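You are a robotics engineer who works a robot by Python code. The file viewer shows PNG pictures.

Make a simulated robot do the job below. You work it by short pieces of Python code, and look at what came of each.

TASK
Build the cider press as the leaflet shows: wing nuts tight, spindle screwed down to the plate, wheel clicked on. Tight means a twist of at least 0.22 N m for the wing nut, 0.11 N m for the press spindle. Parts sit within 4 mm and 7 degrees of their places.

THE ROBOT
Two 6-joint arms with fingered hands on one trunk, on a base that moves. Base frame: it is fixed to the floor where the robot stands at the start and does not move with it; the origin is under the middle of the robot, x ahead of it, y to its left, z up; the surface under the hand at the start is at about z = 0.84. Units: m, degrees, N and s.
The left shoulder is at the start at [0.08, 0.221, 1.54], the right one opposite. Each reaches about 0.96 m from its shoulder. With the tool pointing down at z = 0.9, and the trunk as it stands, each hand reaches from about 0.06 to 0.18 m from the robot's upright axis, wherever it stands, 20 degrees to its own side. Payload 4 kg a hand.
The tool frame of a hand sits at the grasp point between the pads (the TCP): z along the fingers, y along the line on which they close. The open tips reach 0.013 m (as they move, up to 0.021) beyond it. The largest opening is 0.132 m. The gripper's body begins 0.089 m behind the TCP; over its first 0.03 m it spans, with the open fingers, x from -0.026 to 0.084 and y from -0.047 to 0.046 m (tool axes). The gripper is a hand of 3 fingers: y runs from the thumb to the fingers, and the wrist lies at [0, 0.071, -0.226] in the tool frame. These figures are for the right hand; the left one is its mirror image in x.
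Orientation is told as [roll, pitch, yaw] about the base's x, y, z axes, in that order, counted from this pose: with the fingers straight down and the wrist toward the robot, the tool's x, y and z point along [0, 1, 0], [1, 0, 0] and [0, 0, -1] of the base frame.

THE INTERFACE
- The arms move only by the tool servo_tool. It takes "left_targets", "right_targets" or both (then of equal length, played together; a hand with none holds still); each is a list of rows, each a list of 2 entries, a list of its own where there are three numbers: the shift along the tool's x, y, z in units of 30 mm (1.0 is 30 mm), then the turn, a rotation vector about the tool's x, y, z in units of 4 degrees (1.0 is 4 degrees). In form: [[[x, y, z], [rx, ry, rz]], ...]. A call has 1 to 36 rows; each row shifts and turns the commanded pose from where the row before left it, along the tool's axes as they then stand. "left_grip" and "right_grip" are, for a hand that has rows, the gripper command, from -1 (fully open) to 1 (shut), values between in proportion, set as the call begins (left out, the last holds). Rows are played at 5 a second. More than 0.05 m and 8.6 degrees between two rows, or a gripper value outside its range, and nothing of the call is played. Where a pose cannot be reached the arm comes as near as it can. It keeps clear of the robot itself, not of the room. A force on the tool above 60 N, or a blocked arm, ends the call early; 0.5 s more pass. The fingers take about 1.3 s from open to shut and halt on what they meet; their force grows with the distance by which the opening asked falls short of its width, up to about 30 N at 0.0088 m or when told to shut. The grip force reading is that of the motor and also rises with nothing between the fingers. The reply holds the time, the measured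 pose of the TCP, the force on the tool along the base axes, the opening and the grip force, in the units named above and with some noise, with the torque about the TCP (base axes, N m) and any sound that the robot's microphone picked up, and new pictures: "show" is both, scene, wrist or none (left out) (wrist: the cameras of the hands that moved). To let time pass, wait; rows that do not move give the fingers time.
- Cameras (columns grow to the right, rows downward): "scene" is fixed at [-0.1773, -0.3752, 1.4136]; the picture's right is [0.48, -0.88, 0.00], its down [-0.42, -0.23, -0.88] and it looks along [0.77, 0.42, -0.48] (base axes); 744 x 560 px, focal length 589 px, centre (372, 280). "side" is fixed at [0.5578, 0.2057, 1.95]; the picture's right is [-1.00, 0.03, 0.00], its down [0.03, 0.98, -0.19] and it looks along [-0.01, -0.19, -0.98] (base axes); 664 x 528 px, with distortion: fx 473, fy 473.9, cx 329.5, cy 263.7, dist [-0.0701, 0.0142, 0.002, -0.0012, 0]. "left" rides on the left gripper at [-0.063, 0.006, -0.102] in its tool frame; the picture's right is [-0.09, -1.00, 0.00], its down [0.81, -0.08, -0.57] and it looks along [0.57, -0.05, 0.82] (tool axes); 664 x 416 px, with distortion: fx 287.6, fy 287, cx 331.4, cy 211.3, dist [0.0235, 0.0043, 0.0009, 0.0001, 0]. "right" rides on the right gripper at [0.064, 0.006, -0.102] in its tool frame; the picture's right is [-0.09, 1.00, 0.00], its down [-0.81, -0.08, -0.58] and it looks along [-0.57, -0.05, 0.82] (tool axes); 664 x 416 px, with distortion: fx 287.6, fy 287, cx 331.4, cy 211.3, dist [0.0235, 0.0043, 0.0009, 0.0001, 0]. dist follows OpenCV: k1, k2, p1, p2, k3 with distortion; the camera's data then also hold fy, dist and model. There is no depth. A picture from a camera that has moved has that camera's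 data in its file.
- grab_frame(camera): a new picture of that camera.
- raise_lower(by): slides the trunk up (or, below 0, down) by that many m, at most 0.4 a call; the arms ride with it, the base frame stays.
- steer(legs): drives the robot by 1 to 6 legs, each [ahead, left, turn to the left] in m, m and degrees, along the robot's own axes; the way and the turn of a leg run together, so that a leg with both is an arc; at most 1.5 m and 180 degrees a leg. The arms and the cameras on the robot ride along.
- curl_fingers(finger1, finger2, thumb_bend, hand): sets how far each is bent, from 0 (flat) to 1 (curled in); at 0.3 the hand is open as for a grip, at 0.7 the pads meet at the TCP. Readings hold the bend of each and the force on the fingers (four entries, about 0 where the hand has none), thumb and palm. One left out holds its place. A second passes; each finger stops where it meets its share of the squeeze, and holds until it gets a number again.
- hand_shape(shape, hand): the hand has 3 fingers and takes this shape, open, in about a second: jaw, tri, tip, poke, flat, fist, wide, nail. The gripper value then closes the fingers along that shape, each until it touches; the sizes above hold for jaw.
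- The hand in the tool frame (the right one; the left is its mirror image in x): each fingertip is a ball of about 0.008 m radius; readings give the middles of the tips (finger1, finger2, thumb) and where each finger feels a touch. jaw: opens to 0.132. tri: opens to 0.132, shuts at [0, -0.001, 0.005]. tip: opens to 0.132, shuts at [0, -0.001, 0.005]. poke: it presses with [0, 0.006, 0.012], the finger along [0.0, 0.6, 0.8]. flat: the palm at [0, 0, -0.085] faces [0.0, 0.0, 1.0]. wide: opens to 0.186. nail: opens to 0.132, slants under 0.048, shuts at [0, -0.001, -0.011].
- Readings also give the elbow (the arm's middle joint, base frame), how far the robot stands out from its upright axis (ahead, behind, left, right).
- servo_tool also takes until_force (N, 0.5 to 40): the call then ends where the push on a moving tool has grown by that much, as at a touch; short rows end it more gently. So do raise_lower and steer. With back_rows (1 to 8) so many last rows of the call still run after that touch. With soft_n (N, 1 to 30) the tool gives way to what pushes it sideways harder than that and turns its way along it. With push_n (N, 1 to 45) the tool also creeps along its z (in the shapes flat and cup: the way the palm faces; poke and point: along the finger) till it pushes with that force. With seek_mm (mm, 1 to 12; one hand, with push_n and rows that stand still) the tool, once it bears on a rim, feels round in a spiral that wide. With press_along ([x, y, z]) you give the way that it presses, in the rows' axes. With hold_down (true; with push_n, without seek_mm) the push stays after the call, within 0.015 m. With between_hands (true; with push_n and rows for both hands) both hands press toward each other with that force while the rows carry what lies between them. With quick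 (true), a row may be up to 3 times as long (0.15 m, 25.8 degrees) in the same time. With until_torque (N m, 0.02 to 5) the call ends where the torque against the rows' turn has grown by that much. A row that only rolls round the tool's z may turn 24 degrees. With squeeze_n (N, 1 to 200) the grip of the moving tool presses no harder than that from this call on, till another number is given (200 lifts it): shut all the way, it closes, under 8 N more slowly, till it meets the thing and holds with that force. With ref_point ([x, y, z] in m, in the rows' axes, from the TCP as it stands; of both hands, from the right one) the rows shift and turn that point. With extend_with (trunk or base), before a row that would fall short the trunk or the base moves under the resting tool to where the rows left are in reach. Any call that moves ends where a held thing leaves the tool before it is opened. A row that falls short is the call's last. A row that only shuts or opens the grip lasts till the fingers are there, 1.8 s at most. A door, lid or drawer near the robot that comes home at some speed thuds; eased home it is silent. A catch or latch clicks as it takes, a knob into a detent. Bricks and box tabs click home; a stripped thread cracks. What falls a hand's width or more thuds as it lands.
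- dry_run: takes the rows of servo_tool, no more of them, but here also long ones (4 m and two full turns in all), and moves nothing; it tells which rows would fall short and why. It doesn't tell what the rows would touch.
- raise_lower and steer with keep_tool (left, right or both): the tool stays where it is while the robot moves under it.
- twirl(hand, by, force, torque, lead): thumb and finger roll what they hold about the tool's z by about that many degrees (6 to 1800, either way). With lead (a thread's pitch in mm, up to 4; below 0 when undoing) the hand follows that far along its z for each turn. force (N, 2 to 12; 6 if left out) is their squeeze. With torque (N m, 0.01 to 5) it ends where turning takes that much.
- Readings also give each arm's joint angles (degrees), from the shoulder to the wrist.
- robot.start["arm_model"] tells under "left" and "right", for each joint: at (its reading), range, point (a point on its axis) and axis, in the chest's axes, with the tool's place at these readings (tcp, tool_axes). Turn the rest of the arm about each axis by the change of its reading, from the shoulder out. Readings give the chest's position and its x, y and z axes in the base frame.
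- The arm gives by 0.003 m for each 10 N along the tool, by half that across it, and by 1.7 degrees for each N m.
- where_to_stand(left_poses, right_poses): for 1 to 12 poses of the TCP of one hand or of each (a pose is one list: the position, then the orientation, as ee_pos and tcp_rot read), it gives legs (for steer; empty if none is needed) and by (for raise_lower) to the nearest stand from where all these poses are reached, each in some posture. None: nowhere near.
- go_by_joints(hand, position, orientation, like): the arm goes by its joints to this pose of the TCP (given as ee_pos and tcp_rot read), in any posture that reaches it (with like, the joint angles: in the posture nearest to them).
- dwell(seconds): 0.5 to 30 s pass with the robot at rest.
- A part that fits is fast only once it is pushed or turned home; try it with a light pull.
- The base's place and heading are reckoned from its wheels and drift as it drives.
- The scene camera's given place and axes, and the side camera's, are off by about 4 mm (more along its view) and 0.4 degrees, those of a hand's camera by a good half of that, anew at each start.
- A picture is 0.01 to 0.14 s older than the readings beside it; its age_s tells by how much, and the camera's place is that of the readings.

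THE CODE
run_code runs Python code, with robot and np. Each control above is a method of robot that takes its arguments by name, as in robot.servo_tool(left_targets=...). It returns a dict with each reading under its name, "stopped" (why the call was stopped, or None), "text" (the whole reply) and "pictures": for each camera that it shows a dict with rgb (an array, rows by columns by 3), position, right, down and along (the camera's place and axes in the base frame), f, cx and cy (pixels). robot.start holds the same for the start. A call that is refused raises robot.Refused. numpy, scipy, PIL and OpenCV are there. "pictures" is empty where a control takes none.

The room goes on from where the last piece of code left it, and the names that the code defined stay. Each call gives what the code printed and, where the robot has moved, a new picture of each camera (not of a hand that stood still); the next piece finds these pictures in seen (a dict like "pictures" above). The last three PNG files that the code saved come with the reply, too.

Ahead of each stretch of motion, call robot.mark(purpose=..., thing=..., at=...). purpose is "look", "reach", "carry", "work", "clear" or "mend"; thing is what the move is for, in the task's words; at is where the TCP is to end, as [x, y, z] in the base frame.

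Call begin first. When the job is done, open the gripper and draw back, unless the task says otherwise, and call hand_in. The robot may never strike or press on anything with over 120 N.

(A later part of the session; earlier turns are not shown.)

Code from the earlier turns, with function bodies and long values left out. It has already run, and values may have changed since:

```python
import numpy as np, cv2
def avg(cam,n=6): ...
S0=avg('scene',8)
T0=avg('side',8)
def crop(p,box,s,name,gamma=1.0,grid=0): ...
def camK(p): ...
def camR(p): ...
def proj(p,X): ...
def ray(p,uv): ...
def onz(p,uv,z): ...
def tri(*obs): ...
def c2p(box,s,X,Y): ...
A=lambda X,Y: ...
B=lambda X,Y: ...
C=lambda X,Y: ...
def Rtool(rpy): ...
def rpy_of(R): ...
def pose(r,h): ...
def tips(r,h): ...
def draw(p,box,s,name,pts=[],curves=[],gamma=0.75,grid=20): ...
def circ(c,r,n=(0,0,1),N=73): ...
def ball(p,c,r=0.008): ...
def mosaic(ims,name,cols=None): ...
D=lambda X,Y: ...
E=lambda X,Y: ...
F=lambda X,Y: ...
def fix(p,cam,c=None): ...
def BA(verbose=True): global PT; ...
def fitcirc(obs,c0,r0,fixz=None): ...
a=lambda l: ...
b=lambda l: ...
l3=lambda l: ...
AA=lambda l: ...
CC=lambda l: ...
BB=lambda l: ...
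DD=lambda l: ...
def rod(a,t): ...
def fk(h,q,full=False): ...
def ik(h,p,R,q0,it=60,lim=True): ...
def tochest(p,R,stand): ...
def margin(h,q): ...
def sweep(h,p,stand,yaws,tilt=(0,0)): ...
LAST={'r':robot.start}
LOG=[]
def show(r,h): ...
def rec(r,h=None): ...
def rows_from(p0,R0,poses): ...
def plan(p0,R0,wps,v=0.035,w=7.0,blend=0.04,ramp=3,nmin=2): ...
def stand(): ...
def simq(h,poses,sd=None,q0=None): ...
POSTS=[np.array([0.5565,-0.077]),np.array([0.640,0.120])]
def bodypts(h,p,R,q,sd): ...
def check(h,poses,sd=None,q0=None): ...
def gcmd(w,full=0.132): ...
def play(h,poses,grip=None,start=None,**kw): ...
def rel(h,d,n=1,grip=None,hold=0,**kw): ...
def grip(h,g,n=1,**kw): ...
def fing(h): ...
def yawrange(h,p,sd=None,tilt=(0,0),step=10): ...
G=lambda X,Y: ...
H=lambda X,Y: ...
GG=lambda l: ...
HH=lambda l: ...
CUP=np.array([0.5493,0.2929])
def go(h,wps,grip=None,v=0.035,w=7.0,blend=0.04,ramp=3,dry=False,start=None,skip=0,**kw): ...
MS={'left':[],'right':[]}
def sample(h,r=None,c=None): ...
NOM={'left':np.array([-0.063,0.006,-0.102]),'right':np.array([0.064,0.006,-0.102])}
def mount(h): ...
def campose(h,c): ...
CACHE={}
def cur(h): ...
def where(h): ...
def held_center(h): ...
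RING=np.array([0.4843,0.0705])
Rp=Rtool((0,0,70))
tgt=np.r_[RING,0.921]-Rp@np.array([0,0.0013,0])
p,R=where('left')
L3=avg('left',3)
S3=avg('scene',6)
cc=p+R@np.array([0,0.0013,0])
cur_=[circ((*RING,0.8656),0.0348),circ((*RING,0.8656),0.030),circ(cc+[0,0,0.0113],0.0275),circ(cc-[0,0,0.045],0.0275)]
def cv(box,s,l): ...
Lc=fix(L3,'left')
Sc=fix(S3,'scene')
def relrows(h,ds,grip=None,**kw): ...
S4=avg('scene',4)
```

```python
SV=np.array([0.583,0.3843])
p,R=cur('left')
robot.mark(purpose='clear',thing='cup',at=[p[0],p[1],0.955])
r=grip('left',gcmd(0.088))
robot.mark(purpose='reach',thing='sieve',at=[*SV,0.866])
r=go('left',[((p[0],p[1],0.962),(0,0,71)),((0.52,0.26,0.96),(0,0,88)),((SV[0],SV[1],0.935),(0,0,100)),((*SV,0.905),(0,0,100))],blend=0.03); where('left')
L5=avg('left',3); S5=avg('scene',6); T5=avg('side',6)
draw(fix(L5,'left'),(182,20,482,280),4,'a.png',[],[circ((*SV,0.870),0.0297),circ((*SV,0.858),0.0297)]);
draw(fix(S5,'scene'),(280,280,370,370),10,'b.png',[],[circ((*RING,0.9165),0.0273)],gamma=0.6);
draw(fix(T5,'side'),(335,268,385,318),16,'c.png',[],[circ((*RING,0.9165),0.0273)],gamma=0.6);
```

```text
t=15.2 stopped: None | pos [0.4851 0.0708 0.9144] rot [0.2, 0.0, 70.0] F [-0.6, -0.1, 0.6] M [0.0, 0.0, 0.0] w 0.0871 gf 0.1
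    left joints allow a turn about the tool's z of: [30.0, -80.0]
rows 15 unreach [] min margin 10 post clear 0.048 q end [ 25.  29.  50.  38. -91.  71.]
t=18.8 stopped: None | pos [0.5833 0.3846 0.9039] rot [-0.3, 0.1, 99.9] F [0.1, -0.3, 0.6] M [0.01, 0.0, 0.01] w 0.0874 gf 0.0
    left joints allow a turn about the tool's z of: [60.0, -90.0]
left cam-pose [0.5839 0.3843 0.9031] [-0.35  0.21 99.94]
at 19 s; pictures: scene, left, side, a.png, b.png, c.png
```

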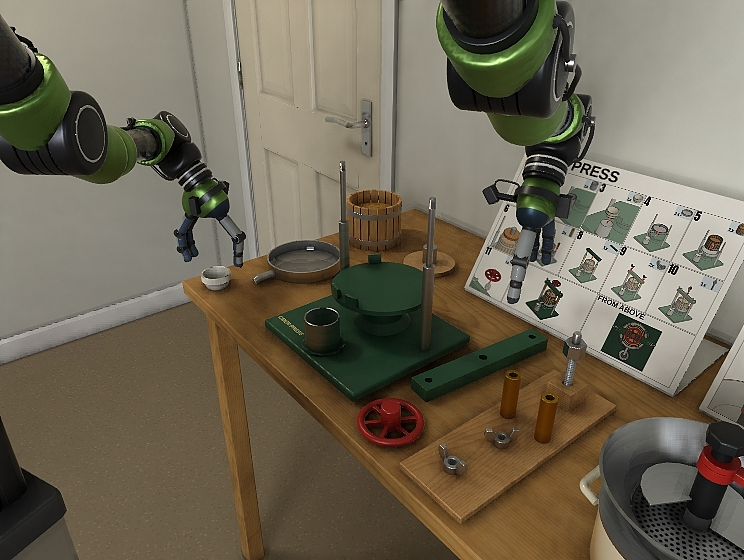

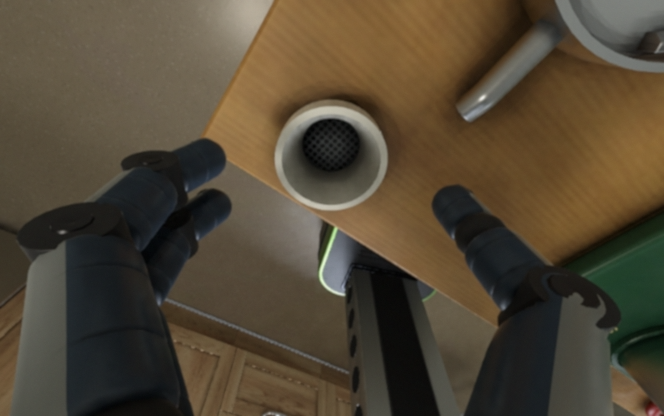

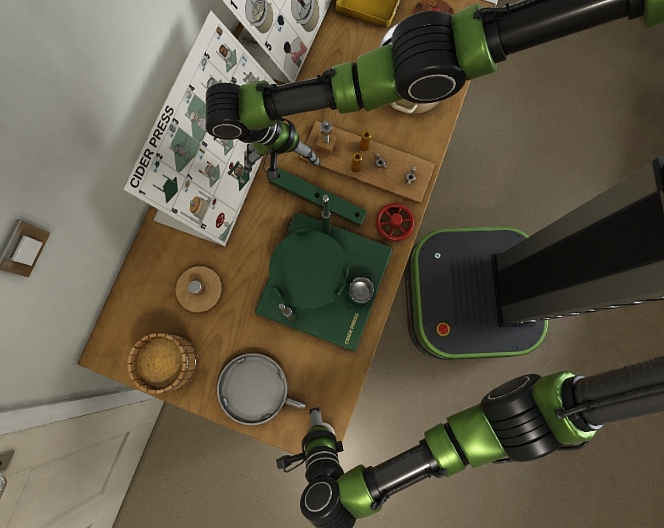

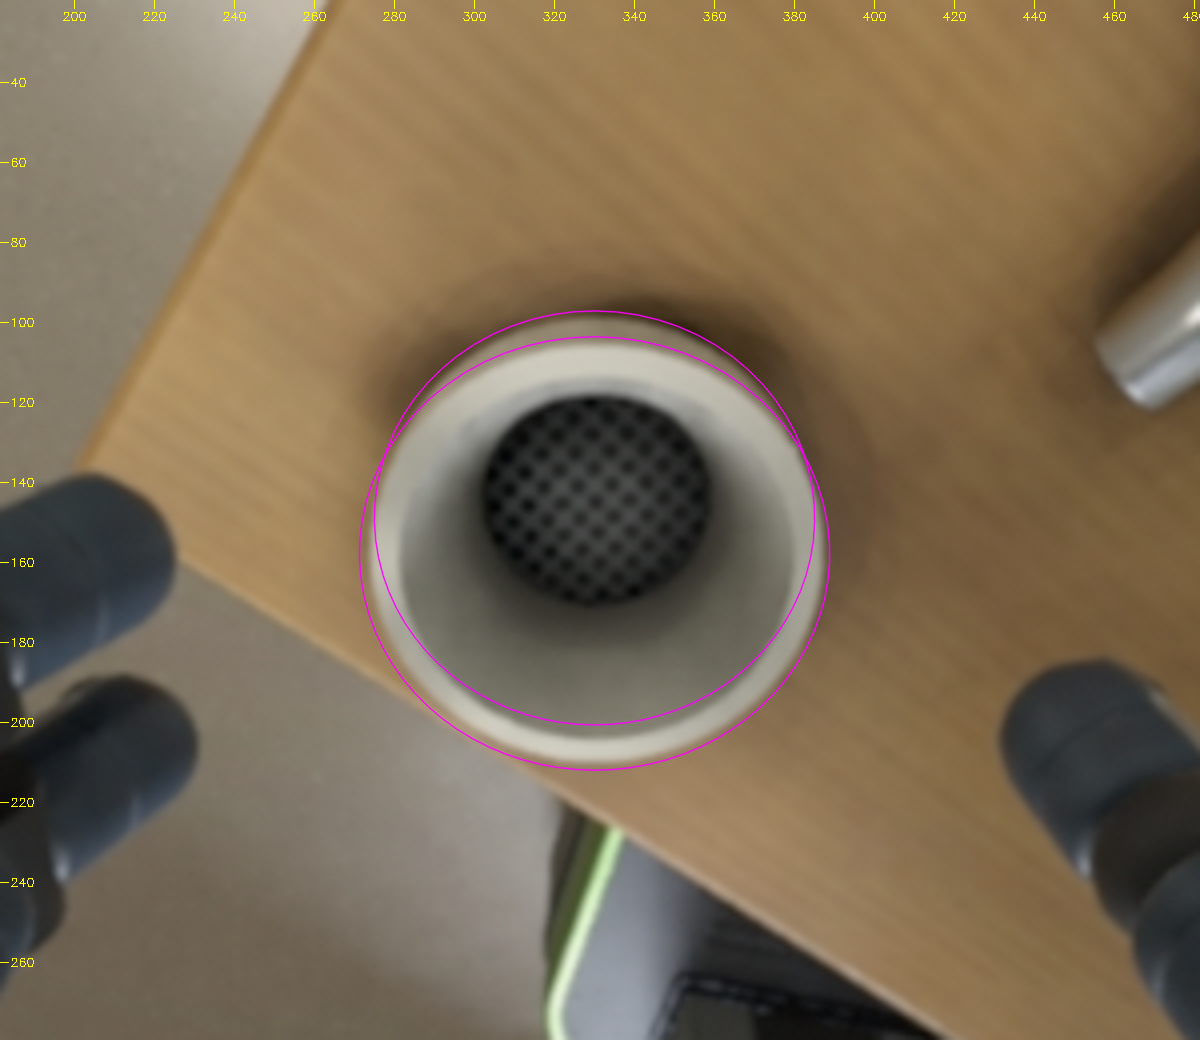

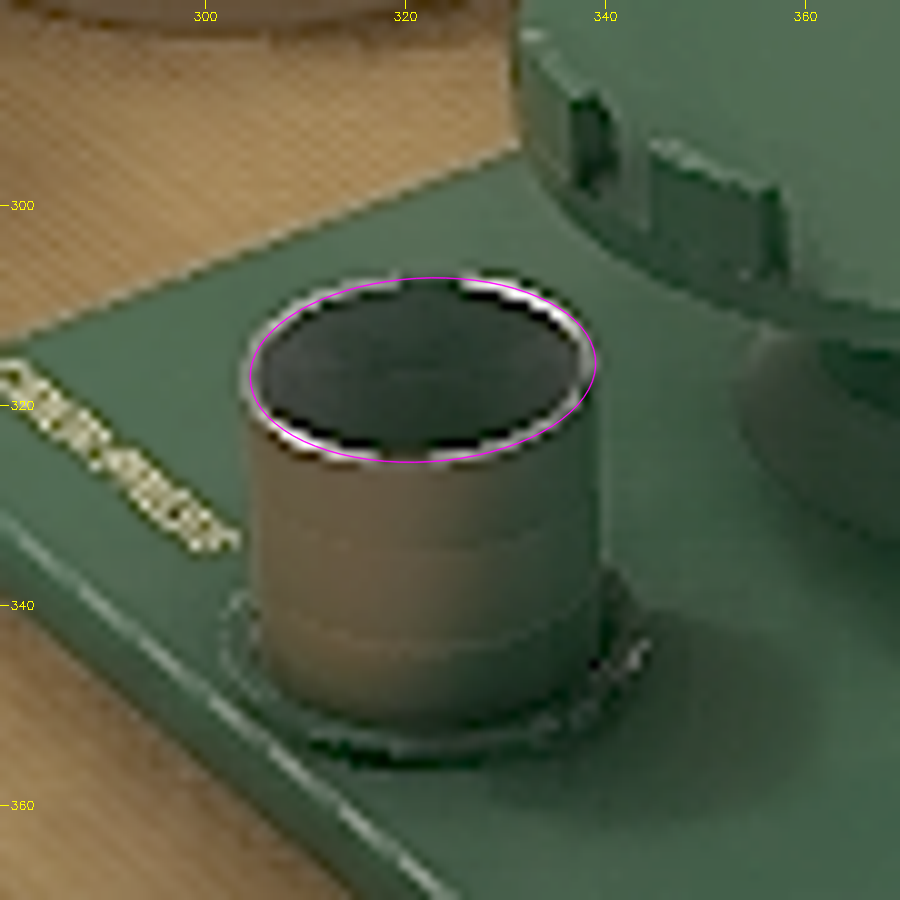

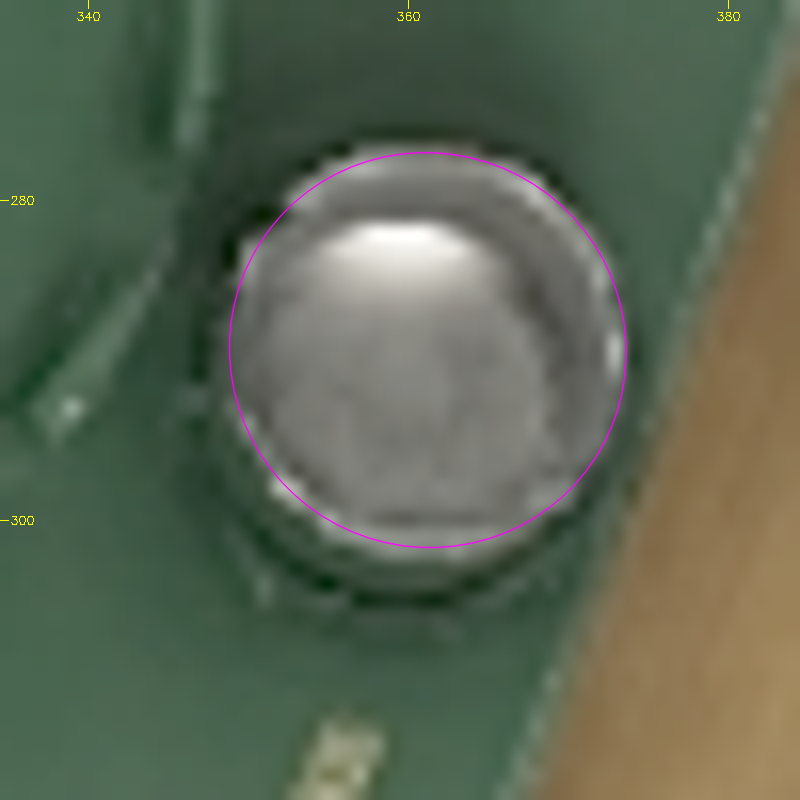

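```python
r=go('left',[((SV[0]+0.0001,SV[1]-0.001,0.8665),(0,0,100))],v=0.02,ramp=2)
r=grip('left',1,squeeze_n=15); fing('left'); pg,Rg=where('left'); hc,_=held_center('left'); print(hc,_)
L6=avg('left',2)
CUPP=np.array([0.4845,0.0709])
Rp=Rtool((0,0,70)); tgt=np.r_[CUPP,0.957]-Rp@np.r_[0,hc[1],0]
robot.mark(purpose='carry',thing='sieve',at=[tgt[0],tgt[1],0.932])
r=go('left',[((pg[0],pg[1],0.92),(0,0,100)),((0.53,0.26,0.965),(0,0,88)),((tgt[0],tgt[1]+0.002,0.972),(0,0,71)),(tgt,(0,0,70))],blend=0.03); fing('left'); p,R=where('left')
L7=avg('left',3); S7=avg('scene',6); cc=p+R@np.r_[0,hc[1],0]+[0,0,0.870-pg[2]]
cur_=[circ((*CUPP,0.9165),0.0273),circ(cc,0.0287)]
i1=draw(fix(L6,'left'),(222,90,442,290),3,'a.png',[],[circ((*SV,0.870),0.0287)]);
i2=draw(fix(L7,'left'),(222,90,442,290),3,'a.png',[],cur_); mosaic([i1,i2],'a.png')
draw(fix(S7,'scene'),(280,260,370,350),10,'b.png',[],cur_,gamma=0.6);
```

```text
rows 4 unreach [] min margin 25 post clear 0.220 q end [ 25.  33.  36.  39. -84.  65.]
t=20.0 stopped: None | pos [0.583  0.3827 0.8671] rot [0.4, -0.1, 99.9] F [-0.3, 0.6, 0.1] M [0.04, 0.01, 0.03] w 0.0874 gf 0.1
    left joints allow a turn about the tool's z of: [20.0, -90.0]
t=22.1 stopped: None | pos [0.583  0.3828 0.867 ] rot [0.4, -0.1, 100.0] F [0.1, 0.5, 0.0] M [0.02, 0.0, 0.0] w 0.0504 gf 14.9
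    left joints allow a turn about the tool's z of: [20.0, -90.0]
tips [[-0.0112, 0.0331, 0.0051], [0.0128, 0.0334, 0.0049], [-0.0005, -0.0334, 0.0026]] ff [6.8, 7.2, 0.1, 0.0, 13.9, 0.1] q [25.4, 31.6, 0.0, 39.5, 38.3, -85.1, 66.4] chest [0.0049, 0.0007, 1.5403]
left cam-pose [0.5836 0.3844 0.8671] [  0.37  -0.12 100.  ]
[0.0012 0.001 ] 0.0344270565184248
rows 15 unreach [] min margin 9 post clear 0.045 q end [ -11.    8.   89.   40. -101.   88.]
t=25.6 stopped: None | pos [0.482  0.0691 0.9562] rot [-0.3, -0.2, 70.1] F [0.3, -0.6, 0.4] M [-0.02, -0.05, 0.0] w 0.0499 gf 15.0
    left joints allow a turn about the tool's z of: [20.0, -80.0]
tips [[-0.0112, 0.0331, 0.0051], [0.0128, 0.0334, 0.0049], [-0.0005, -0.0334, 0.0026]] ff [6.9, 7.6, 0.0, 0.0, 14.4, 0.1] q [-11.6, 7.4, 0.0, 90.6, 40.2, -101.2, 88.6] chest [0.0058, 0.0008, 1.5411]
left cam-pose [0.4821 0.0682 0.957 ] [-0.22 -0.12 70.14]
at 26 s; pictures: scene, left, side, a.png, b.png
```

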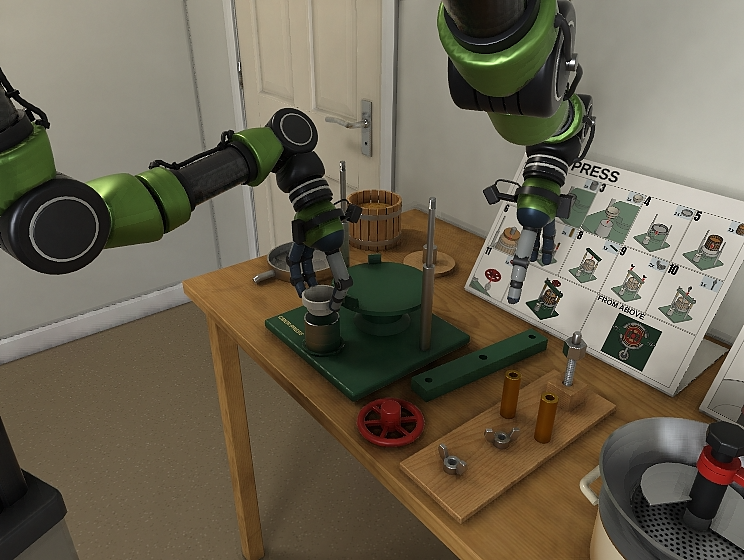

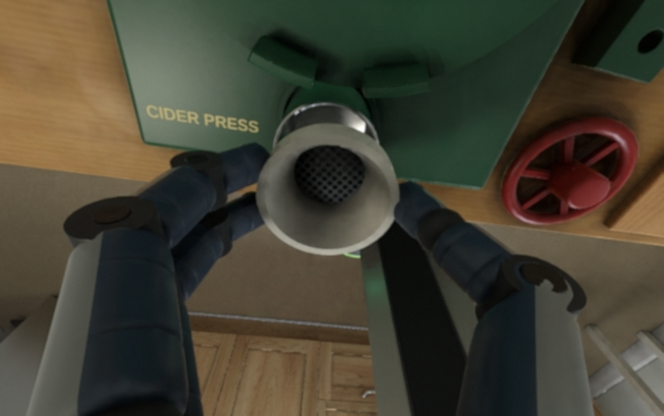

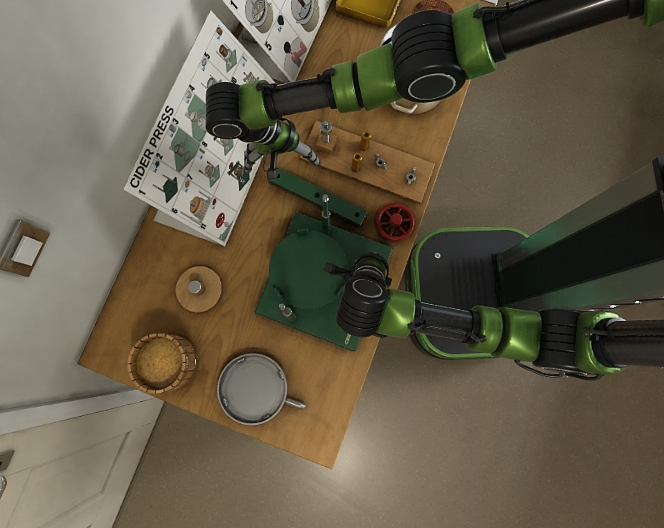

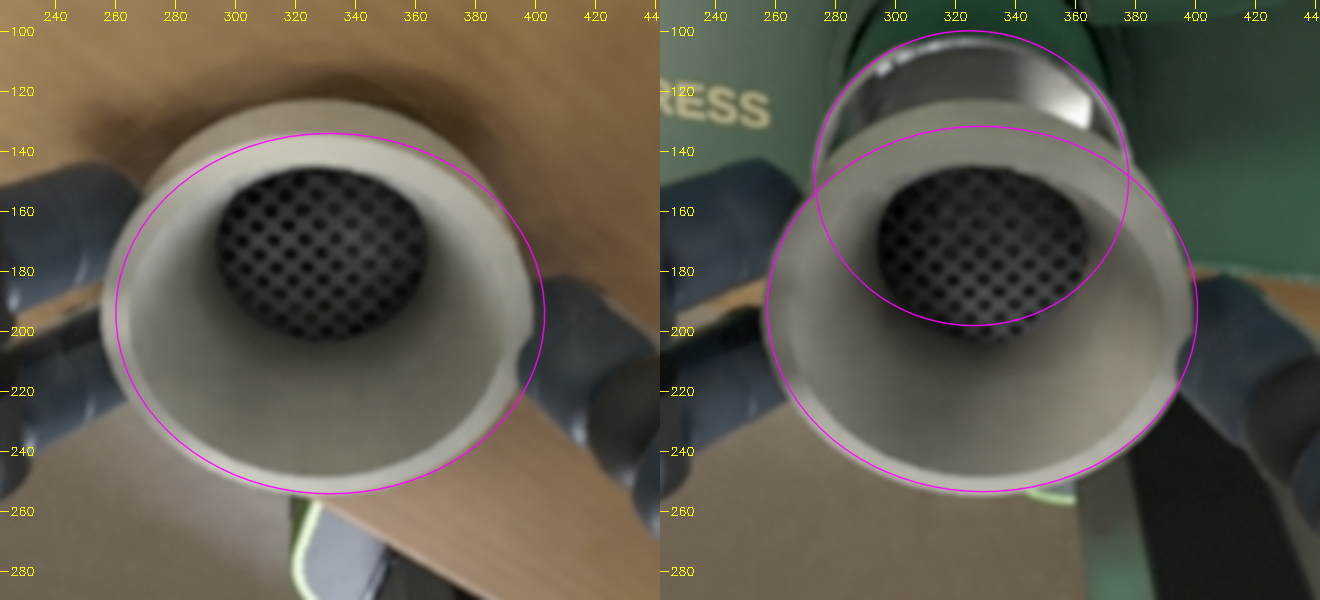

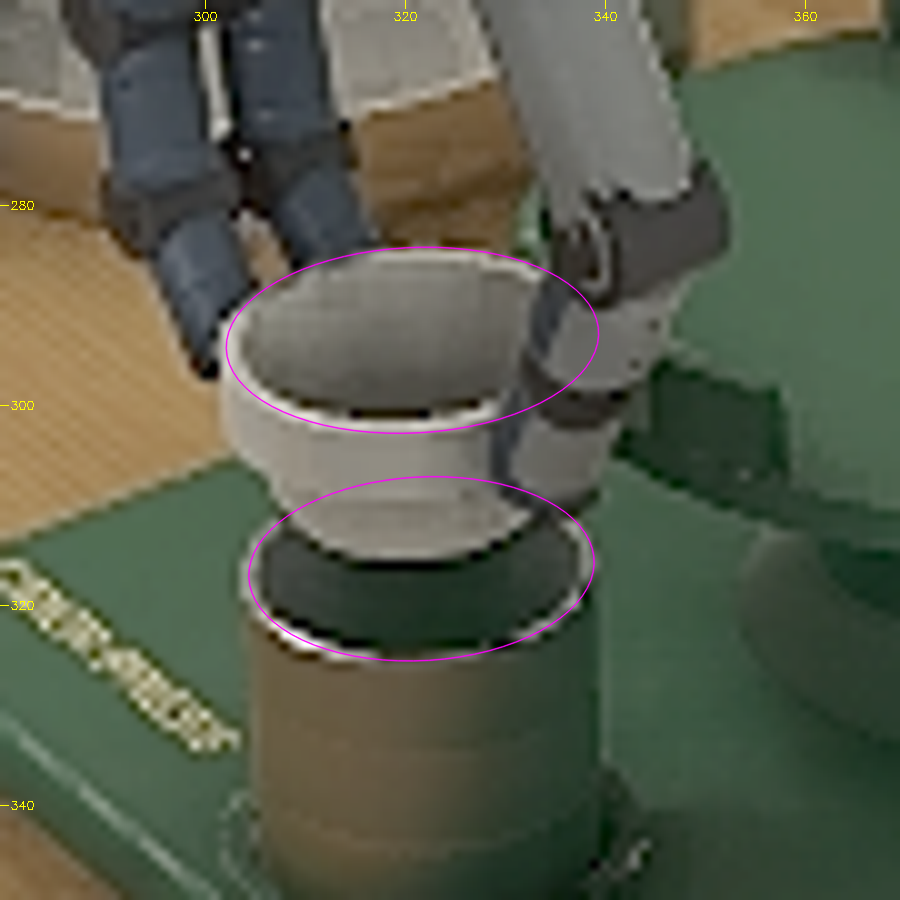

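```python
d=CUPP-cc[:2]; print(d)
r=relrows('left',[(d[0],d[1],-0.005)]+[(0,0,-0.005)]*3+[(0,0,-0.003)]*4,until_force=2.5); where('left'); fing('left')
S8=avg('scene',4); crop(S8,(280,260,370,350),10,'c.png',0.6)
```

```text
[0.0021 0.0017]
t=28.2 stopped: None | pos [0.4841 0.0696 0.9247] rot [-0.4, -0.2, 70.1] F [0.1, -0.3, 1.9] M [0.04, -0.03, -0.03] w 0.0499 gf 15.5
    left joints allow a turn about the tool's z of: [30.0, -80.0]
left cam-pose [0.4833 0.0699 0.9258] [-0.24 -0.14 70.13]
tips [[-0.0112, 0.0331, 0.0051], [0.0128, 0.0334, 0.0049], [-0.0005, -0.0334, 0.0026]] ff [7.0, 7.6, 0.1, 0.0, 14.4, 0.0] q [-11.3, 7.8, 0.0, 84.9, 39.6, -97.2, 84.9] chest [0.0058, 0.0006, 1.5411]
at 28 s; pictures: scene, left, side, c.png
```

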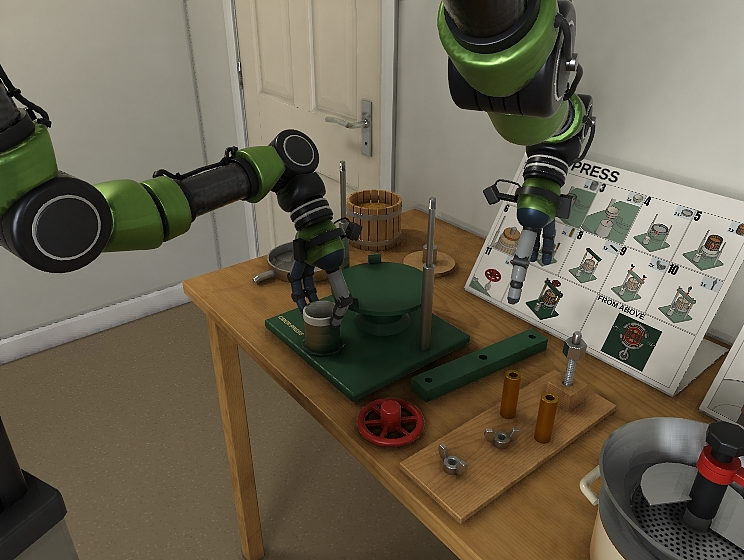

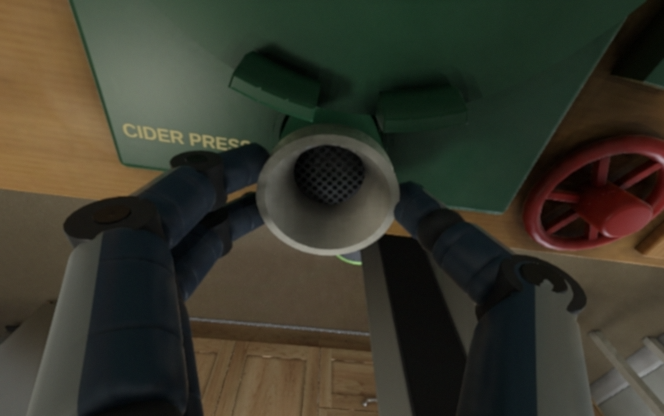

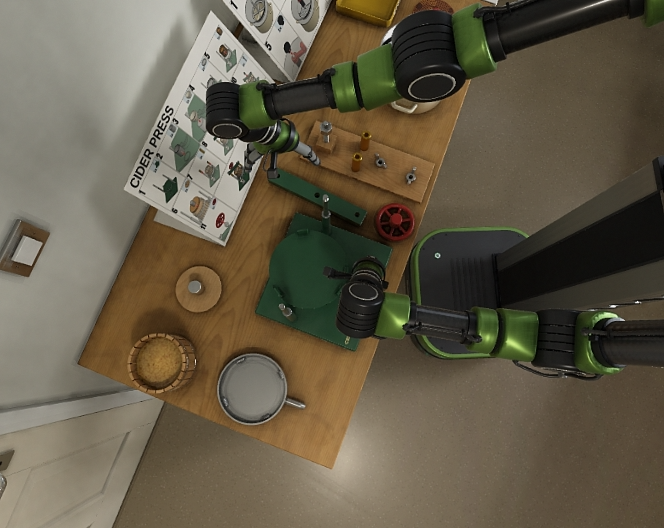

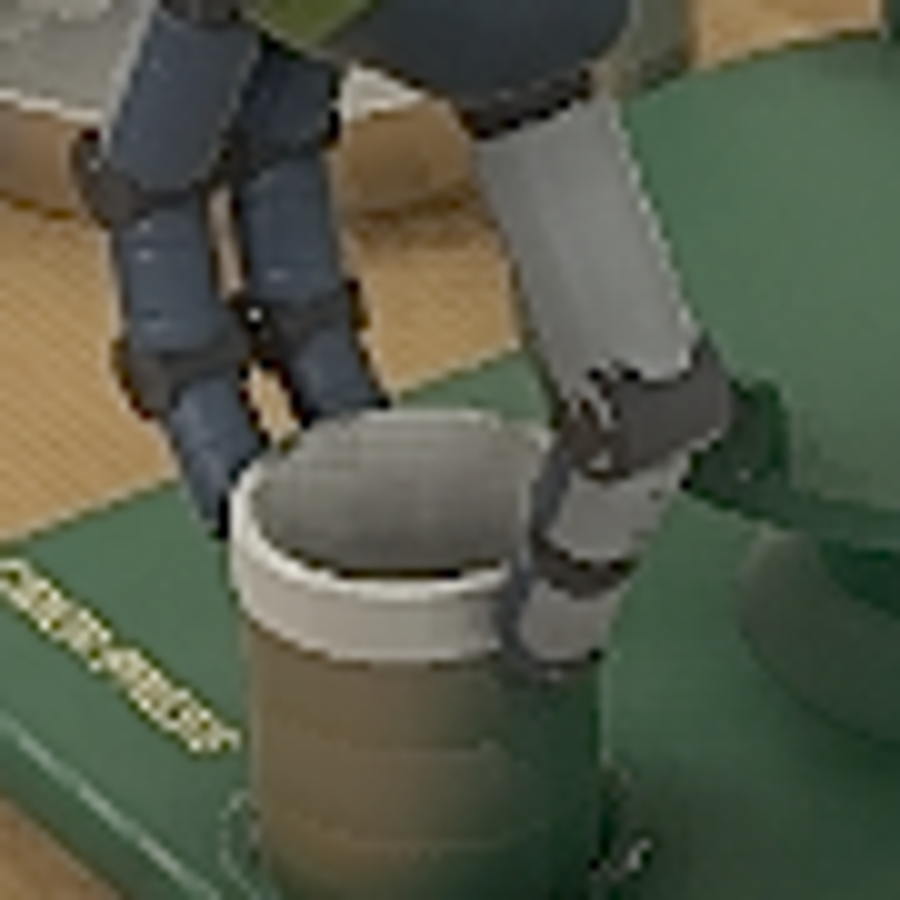

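```python
def solve(h,p,rpy,sd):
    pc,Rc=tochest(p,Rtool(rpy),sd); y=rpy[2]-sd[2]; m=1 if h=='left' else -1
    q,ok=ik(h,pc,Rc,[0,30,60,m*30*np.sign(y),-80,m*y*0.85],40)
    return q,ok
def clr(h,p,rpy,q,sd,skip=0):
    return min(np.linalg.norm(np.r_[c[:2]-P_,max(0,c[2]-1.118)])-r-0.007 for c,r in bodypts(h,np.array(p),Rtool(rpy),q,sd)[skip:] for P_ in POSTS)
def best(h,p,yaws,sd,skip=0):
    o=[]
    for y in yaws:
        q,ok=solve(h,p,(0,0,y),sd)
        if ok: o.append((min(margin(h,q)/15,clr(h,p,(0,0,y),q,sd,skip)/0.03),y,round(margin(h,q)),round(clr(h,p,(0,0,y),q,sd,skip),3)))
    return max(o) if o else (-1,None,None,None)
need=[('tray','left',(0.735,0.279,0.86),[115]),('trayf','left',(0.47,0.08,0.985),[115]),('trayp','left',(0.6,0.022,0.95),[115]),
('bask','left',(0.924,0.212,0.925),[120,135,150,165]),('baskp','left',(0.6,0.022,1.07),[110,125,140]),('plate','left',(0.861,0.046,0.875),[90,110,130,150]),('platep','left',(0.6,0.022,1.10),[110,125,140])]
res=[]
for x in (0.1,0.15,0.2,0.25):
  for y in (-0.1,0,0.1):
    for th in (0,-12,-23):
      for z in (1.46,1.54):
        sd=(x,y,th,z); o=[best(h,p,ys,sd) for n,h,p,ys in need]; res.append((min(a_[0] for a_ in o),sd,[a_[1:] for a_ in o]))
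res.sort(key=lambda t:-t[0])
for t in res[:14]: print(round(t[0],2),t[1],[(a_[0],a_[1],None if a_[2] is None else float(a_[2])) for a_ in t[2]])
```

```text
0.66 (0.15, -0.1, -12, 1.54) [(115, 33, 0.104), (115, 17, 0.084), (115, 36, 0.02), (165, 23, 0.087), (125, 18, 0.052), (110, 19, 0.031), (125, 15, 0.075)]
0.66 (0.15, 0, -23, 1.54) [(115, 33, 0.119), (115, 14, 0.084), (115, 34, 0.02), (135, 41, 0.089), (110, 17, 0.064), (90, 29, 0.034), (110, 14, 0.085)]
0.66 (0.15, 0.1, -12, 1.46) [(115, 34, 0.136), (115, 11, 0.084), (115, 20, 0.02), (120, 42, 0.118), (110, 18, 0.064), (90, 22, 0.036), (110, 13, 0.085)]
0.66 (0.15, 0.1, -23, 1.54) [(115, 41, 0.136), (115, 16, 0.084), (115, 25, 0.02), (135, 44, 0.115), (110, 23, 0.064), (110, 31, 0.026), (110, 21, 0.085)]
0.66 (0.2, -0.1, 0, 1.54) [(115, 33, 0.108), (115, 16, 0.084), (115, 36, 0.02), (165, 31, 0.077), (110, 18, 0.064), (110, 26, 0.021), (125, 14, 0.075)]
0.66 (0.2, 0, -12, 1.54) [(115, 34, 0.127), (115, 14, 0.084), (115, 34, 0.02), (135, 48, 0.088), (110, 17, 0.064), (90, 36, 0.025), (110, 13, 0.085)]
0.66 (0.25, 0, 0, 1.54) [(115, 36, 0.131), (115, 14, 0.084), (115, 32, 0.02), (135, 51, 0.091), (110, 17, 0.064), (90, 37, 0.027), (110, 14, 0.085)]
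0.65 (0.15, -0.1, -23, 1.54) [(115, 29, 0.089), (115, 15, 0.084), (115, 32, 0.02), (150, 36, 0.067), (110, 13, 0.064), (90, 30, 0.032), (125, 10, 0.075)]
0.61 (0.1, 0, -12, 1.46) [(115, 30, 0.134), (115, 11, 0.084), (115, 32, 0.02), (150, 23, 0.093), (125, 18, 0.052), (110, 13, 0.018), (125, 13, 0.075)]
0.56 (0.2, 0.1, 0, 1.46) [(115, 35, 0.136), (115, 8, 0.084), (115, 17, 0.02), (120, 44, 0.123), (110, 16, 0.064), (90, 21, 0.041), (110, 14, 0.085)]
0.53 (0.1, 0, -23, 1.54) [(115, 37, 0.126), (115, 18, 0.084), (115, 40, 0.02), (165, 19, 0.1), (125, 23, 0.052), (130, 23, 0.016), (125, 19, 0.075)]
0.51 (0.2, -0.1, -12, 1.54) [(115, 29, 0.093), (115, 14, 0.084), (115, 31, 0.02), (135, 39, 0.074), (110, 14, 0.064), (90, 37, 0.015), (110, 10, 0.085)]
0.42 (0.2, 0.1, -12, 1.54) [(115, 43, 0.136), (115, 6, 0.084), (115, 20, 0.02), (135, 46, 0.12), (110, 18, 0.064), (110, 34, 0.028), (110, 17, 0.085)]
0.38 (0.15, 0, 0, 1.46) [(115, 31, 0.136), (115, 11, 0.084), (115, 33, 0.02), (150, 30, 0.089), (125, 15, 0.052), (110, 19, 0.011), (125, 13, 0.075)]
at 28 s; pictures: none, as the robot has not moved
```

```python
def yr(h,p,sd,step=15):
    o=[]
    for y in range(-210,211,step):
        if abs(y-sd[2])>200: continue
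        q,ok=solve(h,p,(0,0,y),sd)
        m=1 if h=='left' else -1
        if ok and q[4]<0 and abs(q[5]-m*(y-sd[2]))<100: o.append('%d:%d'%(y,margin(h,q)))
    return ' '.join(o)
RP=[('sl1',(0.48,-0.24,0.91)),('sl2',(0.456,-0.295,0.91)),('nut2',(0.348,-0.208,0.87)),('bar',(0.577,-0.17,0.857)),('spin',(0.55,-0.303,0.945)),('wheel',(0.39,-0.1,0.87)),('postR hi',(0.5565,-0.077,1.195)),('postL hi',(0.64,0.12,1.195)),('postR',(0.5565,-0.077,1.12)),('postL',(0.64,0.12,1.12)),('mid',(0.598,0.022,1.2))]
for sd in [(0.15,0,-23,1.58),(0.0,0.06,-23,1.58),(-0.03,0.0,0,1.58)]:
    print(sd)
    for n,p in RP: print('  ',n,yr('right',p,sd))
    for n,p in RP[-4:]: print('  L',n,yr('left',p,sd))
```

```text
(0.15, 0, -23, 1.58)
   sl1 -165:19 -150:41 -135:50 -120:40 -105:30 -90:20 -75:12 -60:5 45:0 60:6 75:13 90:22 105:31 120:41 135:51 150:38 165:16
   sl2 -180:11 -165:34 -150:48 -135:43 -120:33 -105:23 -90:14 -75:7 -60:0 45:3 60:10 75:18 90:27 105:37 120:48 135:45 150:25
   nut2 -165:14 -150:35 -135:37 -120:39 -105:38 -90:28 -75:19 -60:12 -45:6 -30:2 45:2 60:7 75:13 90:20 105:29 120:39 135:39 150:36 165:35
   bar -165:5 -150:32 -135:52 -120:56 -105:47 -90:38 -75:30 -60:24 -45:20 -30:18 -15:17 0:17 15:17 30:17 45:18 60:20 75:24 90:30 105:37 120:46 135:55 150:54 165:34
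   spin -180:6 -165:27 -150:45 -135:41 -120:32 -105:22 -90:14 -75:6 -60:0 45:1 60:8 75:16 90:25 105:34 120:44 135:41 150:22 165:0
   wheel -135:27 -120:46 -105:48 -90:43 -75:33 -60:24 -45:16 -30:9 -15:3 0:0 60:1 75:5 90:11 105:18 120:27 135:36 150:43 165:45
   postR hi -150:0 -135:13 -120:14 -105:9 -90:2 135:4 150:10 165:16
   postL hi -135:2 -120:16 -105:27 -90:21 -75:15 -60:7 -45:0 120:3 135:10 150:17 165:23
   postR -150:2 -135:17 -120:25 -105:18 -90:10 -75:2 120:5 135:13 150:21 165:27
   postL -135:3 -120:20 -105:35 -90:30 -75:23 -60:15 -45:8 -30:3 90:0 105:4 120:11 135:18 150:25 165:32
   mid -135:6 -120:19 -105:17 -90:10 -75:3 135:4 150:11 165:17
  L postL hi -180:0 -165:7 -150:9 -135:4 120:5 135:8 150:6
  L postR -210:8 -195:18 -180:19 -165:12 -150:4 60:4 75:12 90:19 105:18 120:8
  L postL -180:2 -165:15 -150:16 -135:15 -120:7 90:0 105:9 120:17 135:16 150:14
  L mid -195:2 -180:5 -165:7 -150:1 105:6 120:6 135:4
(0.0, 0.06, -23, 1.58)
   sl1 -180:4 -165:28 -150:47 -135:51 -120:42 -105:33 -90:26 -75:20 -60:16 -45:15 30:15 45:16 60:20 75:26 90:34 105:42 120:51 135:47 150:27 165:4
   sl2 -180:15 -165:37 -150:55 -135:46 -120:37 -105:29 -90:21 -75:16 -60:12 -45:10 -30:9 -15:9 0:9 15:10 30:12 45:16 60:21 75:28 90:36 105:45 120:54 135:38 150:17
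   nut2 -180:2 -165:29 -150:50 -135:53 -120:42 -105:33 -90:24 -75:17 -60:10 -45:5 -30:2 -15:0 0:0 15:1 30:4 45:9 60:15 75:22 90:30 105:40 120:50 135:54 150:35 165:10
   bar 
   spin -180:12 -165:34 -150:52 -135:46 -120:38 -105:26 75:20 90:35 105:44 120:51 135:40 150:19
   wheel -165:1 -150:27 -135:48 -120:54 -105:44 -90:35 -75:27 -60:19 -45:14 -30:9 -15:6 0:5 15:4 30:5 45:8 60:12 75:17 90:24 105:32 120:41 135:51 150:54 165:35
   postR hi -150:11 -135:25 -120:20 -105:13 -90:6 105:4 120:11 135:18 150:24 165:15
   postL hi -135:16 -120:33 -105:38 -90:27 135:23 150:37 165:36
   postR -150:14 -135:29 -120:29 -105:21 -90:14 -75:6 90:4 105:12 120:19 135:27 150:33 165:18
   postL -150:0 -135:20 -120:34 -105:21 150:15 165:33
   mid -150:4 -135:19 -120:29 -105:23 -90:16 -75:9 -60:3 90:1 105:7 120:14 135:21 150:27 165:24
  L postL hi -180:3 -165:16 -150:16 -135:10 -120:3 90:1 105:8 120:15 135:19 150:6
  L postR -210:0 -195:15 -180:29 -165:22 -150:15 -135:7 60:7 75:15 90:23 105:29 120:15
  L postL -180:5 -165:20 -150:26 -135:19 -120:11 -105:3 75:1 90:9 105:17 120:25 135:24 150:9
  L mid -195:1 -180:14 -165:16 -150:10 -135:3 90:6 105:13 120:18 135:8
(-0.03, 0.0, 0, 1.58)
   sl1 -165:20 -150:40 -135:51 -120:41 -105:32 -90:23 -75:15 -60:9 -45:4 -30:0 30:1 45:5 60:11 75:18 90:26 105:35 120:44 135:52 150:34 165:12
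   sl2 -180:9 -165:31 -150:50 -135:45 -120:36 -105:26 -90:18 -75:11 -60:5 -45:0 30:2 45:7 60:13 75:21 90:30 105:39 120:49 135:43 150:23 165:0
   nut2 -165:17 -150:42 -135:49 -120:47 -105:36 -90:27 -75:18 -60:11 -45:5 -30:1 30:0 45:4 60:9 75:16 90:24 105:33 120:43 135:50 150:48 165:26
   bar -165:12 -150:40 -135:41 -120:35 -105:23 120:27 135:37 150:43 165:33 180:3
   spin -180:6 -165:27 -150:45 -135:45 -120:36 -105:28 -90:20 -75:14 -60:9 -45:6 -30:5 -15:4 0:4 15:5 30:7 45:10 60:15 75:22 90:30 105:38 120:47 135:41 150:22 165:0
   wheel -150:12 -135:37 -120:56 -105:49 -90:39 -75:30 -60:21 -45:14 -30:8 -15:4 0:1 15:0 30:0 45:2 60:6 75:11 90:17 105:25 120:33 135:43 150:53 165:48 180:27 195:0
   postR hi -150:4 -135:18 -120:18 -105:12 -90:5 120:4 135:11 150:17 165:19 180:6
   postL hi -135:8 -120:24 -105:34 -90:28 -75:22 -60:17 120:17 135:22 150:28 165:34 180:24 195:8
   postR -150:7 -135:22 -120:28 -105:21 -90:13 -75:5 105:4 120:12 135:20 150:27 165:23 180:8
   postL -135:10 -120:28 -105:44 -90:38 -75:28 135:29 150:38 165:44 180:28 195:10
   mid -135:12 -120:26 -105:21 -90:14 -75:7 -60:0 120:6 135:13 150:20 165:26 180:14 195:0
  L postL hi -180:1 -165:15 -150:26 -135:20 -120:13 -105:6 75:1 90:8 105:15 120:22 135:25 150:11
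  L postR -195:8 -180:24 -165:32 -150:25 -135:17 -120:10 -105:2 45:3 60:10 75:18 90:25 105:32 120:24 135:8
  L postL -180:2 -165:19 -150:34 -135:29 -120:22 -105:14 -90:7 -75:0 60:2 75:9 90:16 105:24 120:31 135:30 150:14
  L mid -180:10 -165:24 -150:20 -135:14 -120:6 75:4 90:11 105:18 120:24 135:15 150:1
at 28 s; pictures: none, as the robot has not moved
```

```python
S=fix(S0,'scene');T=fix(T0,'side')
print('leaflet BR',onz(S,(674,396),0.841),'BL',onz(S,(465,288),0.841),onz(T,(224,245),0.841))
print('leaflet TL',tri((S,np.array((527,150.))),(T,np.array((124,188.)))))
print('leaflet TR from side', [onz(T,(211,10),z) for z in (1.1,1.12)])
print('mill knob ray',[onz(S,(722,430),z) for z in (1.0,1.05,1.1)],'pot',[onz(T,(410,85),z) for z in (0.9,0.95)])
def armdraw(im,p_,h,q,sd,col):
    _,_,ps,_=fk(h,q,True); pt,_=fk(h,q); Rz=rod([0,0,1],np.radians(sd[2])); W=np.r_[ps,[pt]]@Rz.T+[sd[0],sd[1],sd[3]]
    for i,j,r_ in ((1,2,0.05),(2,4,0.045),(4,6,0.035)):
        for t in np.linspace(0,1,8):
            c=W[i]*(1-t)+W[j]*t; z=(c-p_['position'])@p_['along']
            if z>0.1:
                u=proj(p_,c)[0]; cv2.circle(im,(int(u[0]),int(u[1])),int(p_['f']*r_/z),col,1)
ims=[]
for sd,p,rpy in [((0.15,0,-23,1.56),(0.50,-0.27,1.03),(0,0,-120)),((0.15,0,-23,1.56),(0.53,-0.36,1.08),(0,-10,-90)),((0.15,-0.06,-23,1.56),(0.50,-0.30,1.03),(0,0,-120)),((0.15,-0.06,-23,1.56),(0.53,-0.36,1.06),(0,0,-110))]:
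    q,ok=solve('right',p,rpy,sd); print(q.round(0),ok); im=S0['rgb'].copy(); armdraw(im,S,'right',q,sd,(255,0,255))
    Rz=rod([0,0,1],np.radians(sd[2]))
    for cx_,cy_ in ((0.02,0.1),(0.02,-0.1),(-0.15,0.1),(-0.15,-0.1)):
        cpt=Rz@[cx_,cy_,0]+[sd[0],sd[1],0]; u=proj(S,[cpt+[0,0,0.6],cpt+[0,0,1.3]]); cv2.line(im,tuple(int(x) for x in u[0]),tuple(int(x) for x in u[1]),(0,255,255),1)
    ims.append(im)
mosaic(ims,'a.png',2)
```

```text
leaflet BR [ 0.6472 -0.4454  0.841 ] BL [ 0.8074 -0.0547  0.841 ] [ 0.804 -0.058  0.841]
leaflet TL (array([ 0.9405, -0.1134,  1.0951]), [array([ 2.1, -0.9]), array([1., 2.])])
leaflet TR from side [array([ 0.7816, -0.5023,  1.1   ]), array([ 0.7763, -0.4856,  1.12  ])]
mill knob ray [array([ 0.3864, -0.4726,  1.    ]), array([ 0.3191, -0.4609,  1.05  ]), array([ 0.2519, -0.4493,  1.1   ])] pot [array([ 0.3379, -0.4329,  0.9   ]), array([ 0.3484, -0.4025,  0.95  ])]
[ -6.  -4. 113.  39. -96. 112.] True
[  -1.   10.  106.   34. -115.   85.] False
[-11.  -5. 114.  38. -93. 116.] True
[  -3.    4.  108.   42. -107.  105.] True
at 28 s; pictures: a.png
```

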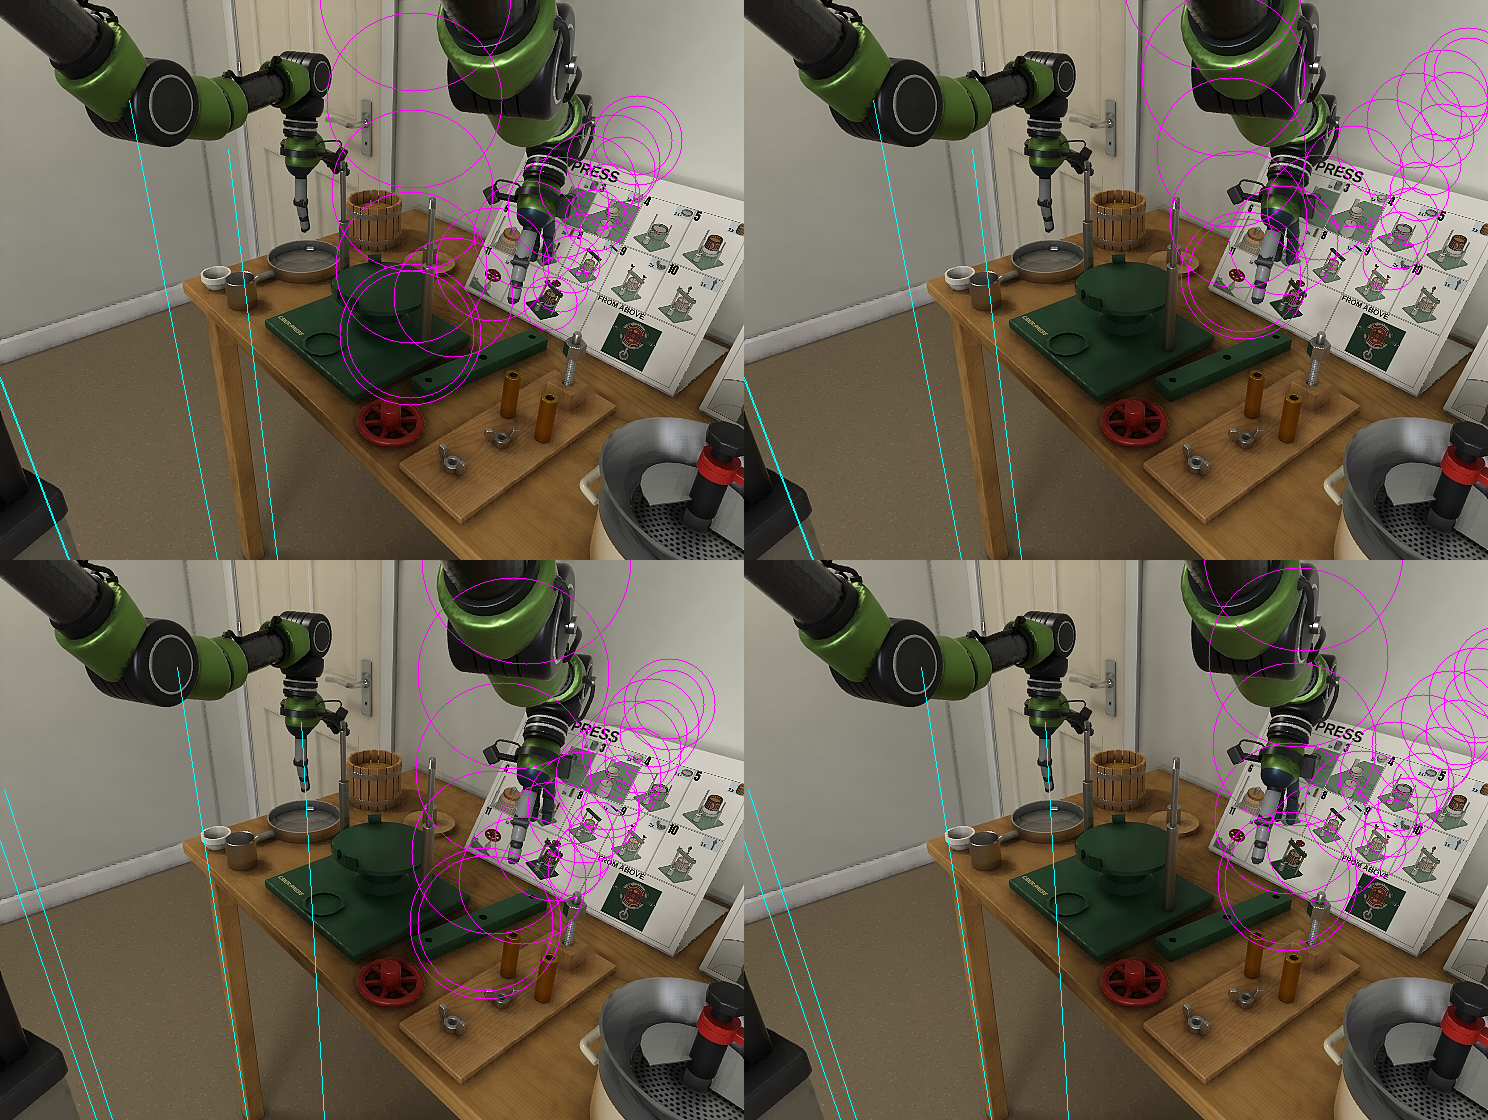

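```python
pl,Rl=cur('left'); pr,Rr_=cur('right')
PL=plan(pl,Rl,[((pl[0],pl[1],0.985),(0,0,76)),((0.53,0.27,0.985),(0,0,105)),((0.715,0.283,0.975),(0,0,120))],blend=0.05)
PR=plan(pr,Rr_,[((0.635,-0.235,0.99),(-4,-10,-35)),((0.585,-0.29,1.02),(-3,-5,-80)),((0.53,-0.335,1.055),(0,0,-115))])
check('left',PL); qs=check('right',PR); print([round(q[4]) for q,_ in qs])
for f in (0,0.33,0.66,1):
    sd=(0.15*f,-0.04*f,-23*f,1.54)
    for h,(p,R) in (('left',PL[-1]),('right',PR[-1])):
        q,ok=solve(h,p,rpy_of(R),sd); print(f,h,ok,q.round(0),round(clr(h,p,rpy_of(R),q,sd),3))
def pad(a,n): return a+[a[-1]]*(n-len(a))
n=max(len(PL),len(PR))
print(robot.dry_run(left_targets=rows_from(pl,Rl,pad(PL,n)),right_targets=rows_from(pr,Rr_,pad(PR,n)))['text'])
```

```text
rows 16 unreach [] min margin 14 post clear 0.048 q end [ 12.  42.  39.  40. -72.  99.]
rows 20 unreach [1, 2, 3, 4, 5, 6, 7, 8, 9, 10, 11, 12] min margin 0 post clear 0.088 q end [  23.   14.   99.   42. -106.  106.]
[-112, -115, -115, -115, -115, -115, -115, -115, -115, -115, -115, -115, -115, -114, -112, -111, -109, -107, -106, -106]
0 left True [ 12.  44.  36.  40. -71.  98.] 0.13
0 right True [  23.   14.   98.   42. -105.  106.] 0.216
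0.33 left True [ 23.  27.  65.  39. -83. 103.] 0.13
0.33 right True [  14.   10.  103.   42. -105.  108.] 0.216
0.66 left True [ 37.  16.  82.  39. -91. 102.] 0.13
0.66 right True [   5.    7.  107.   42. -105.  110.] 0.216
1 left True [ 52.   7.  93.  40. -98.  97.] 0.129
1 right True [  -4.    4.  111.   42. -105.  111.] 0.216
right hand would fall short: row 2, 3, 4, 5, 6, 7, 9, 11, 14 (row 2: joint 5 at its end (1 is at the shoulder); short by 0.004 m and 3.0 degrees; another posture of the arm reaches the last pose; with extend_with the robot looks for a place from which the rows are in reach)
left fingertips at the last pose, as now bent (base frame): [[0.711, 0.317, 0.968], [0.689, 0.306, 0.968], [0.733, 0.254, 0.97]]
right fingertips at the last pose, as now bent (base frame): [[0.506, -0.408, 1.052], [0.485, -0.398, 1.052], [0.559, -0.268, 1.053]]
at 28 s; pictures: scene, side
```

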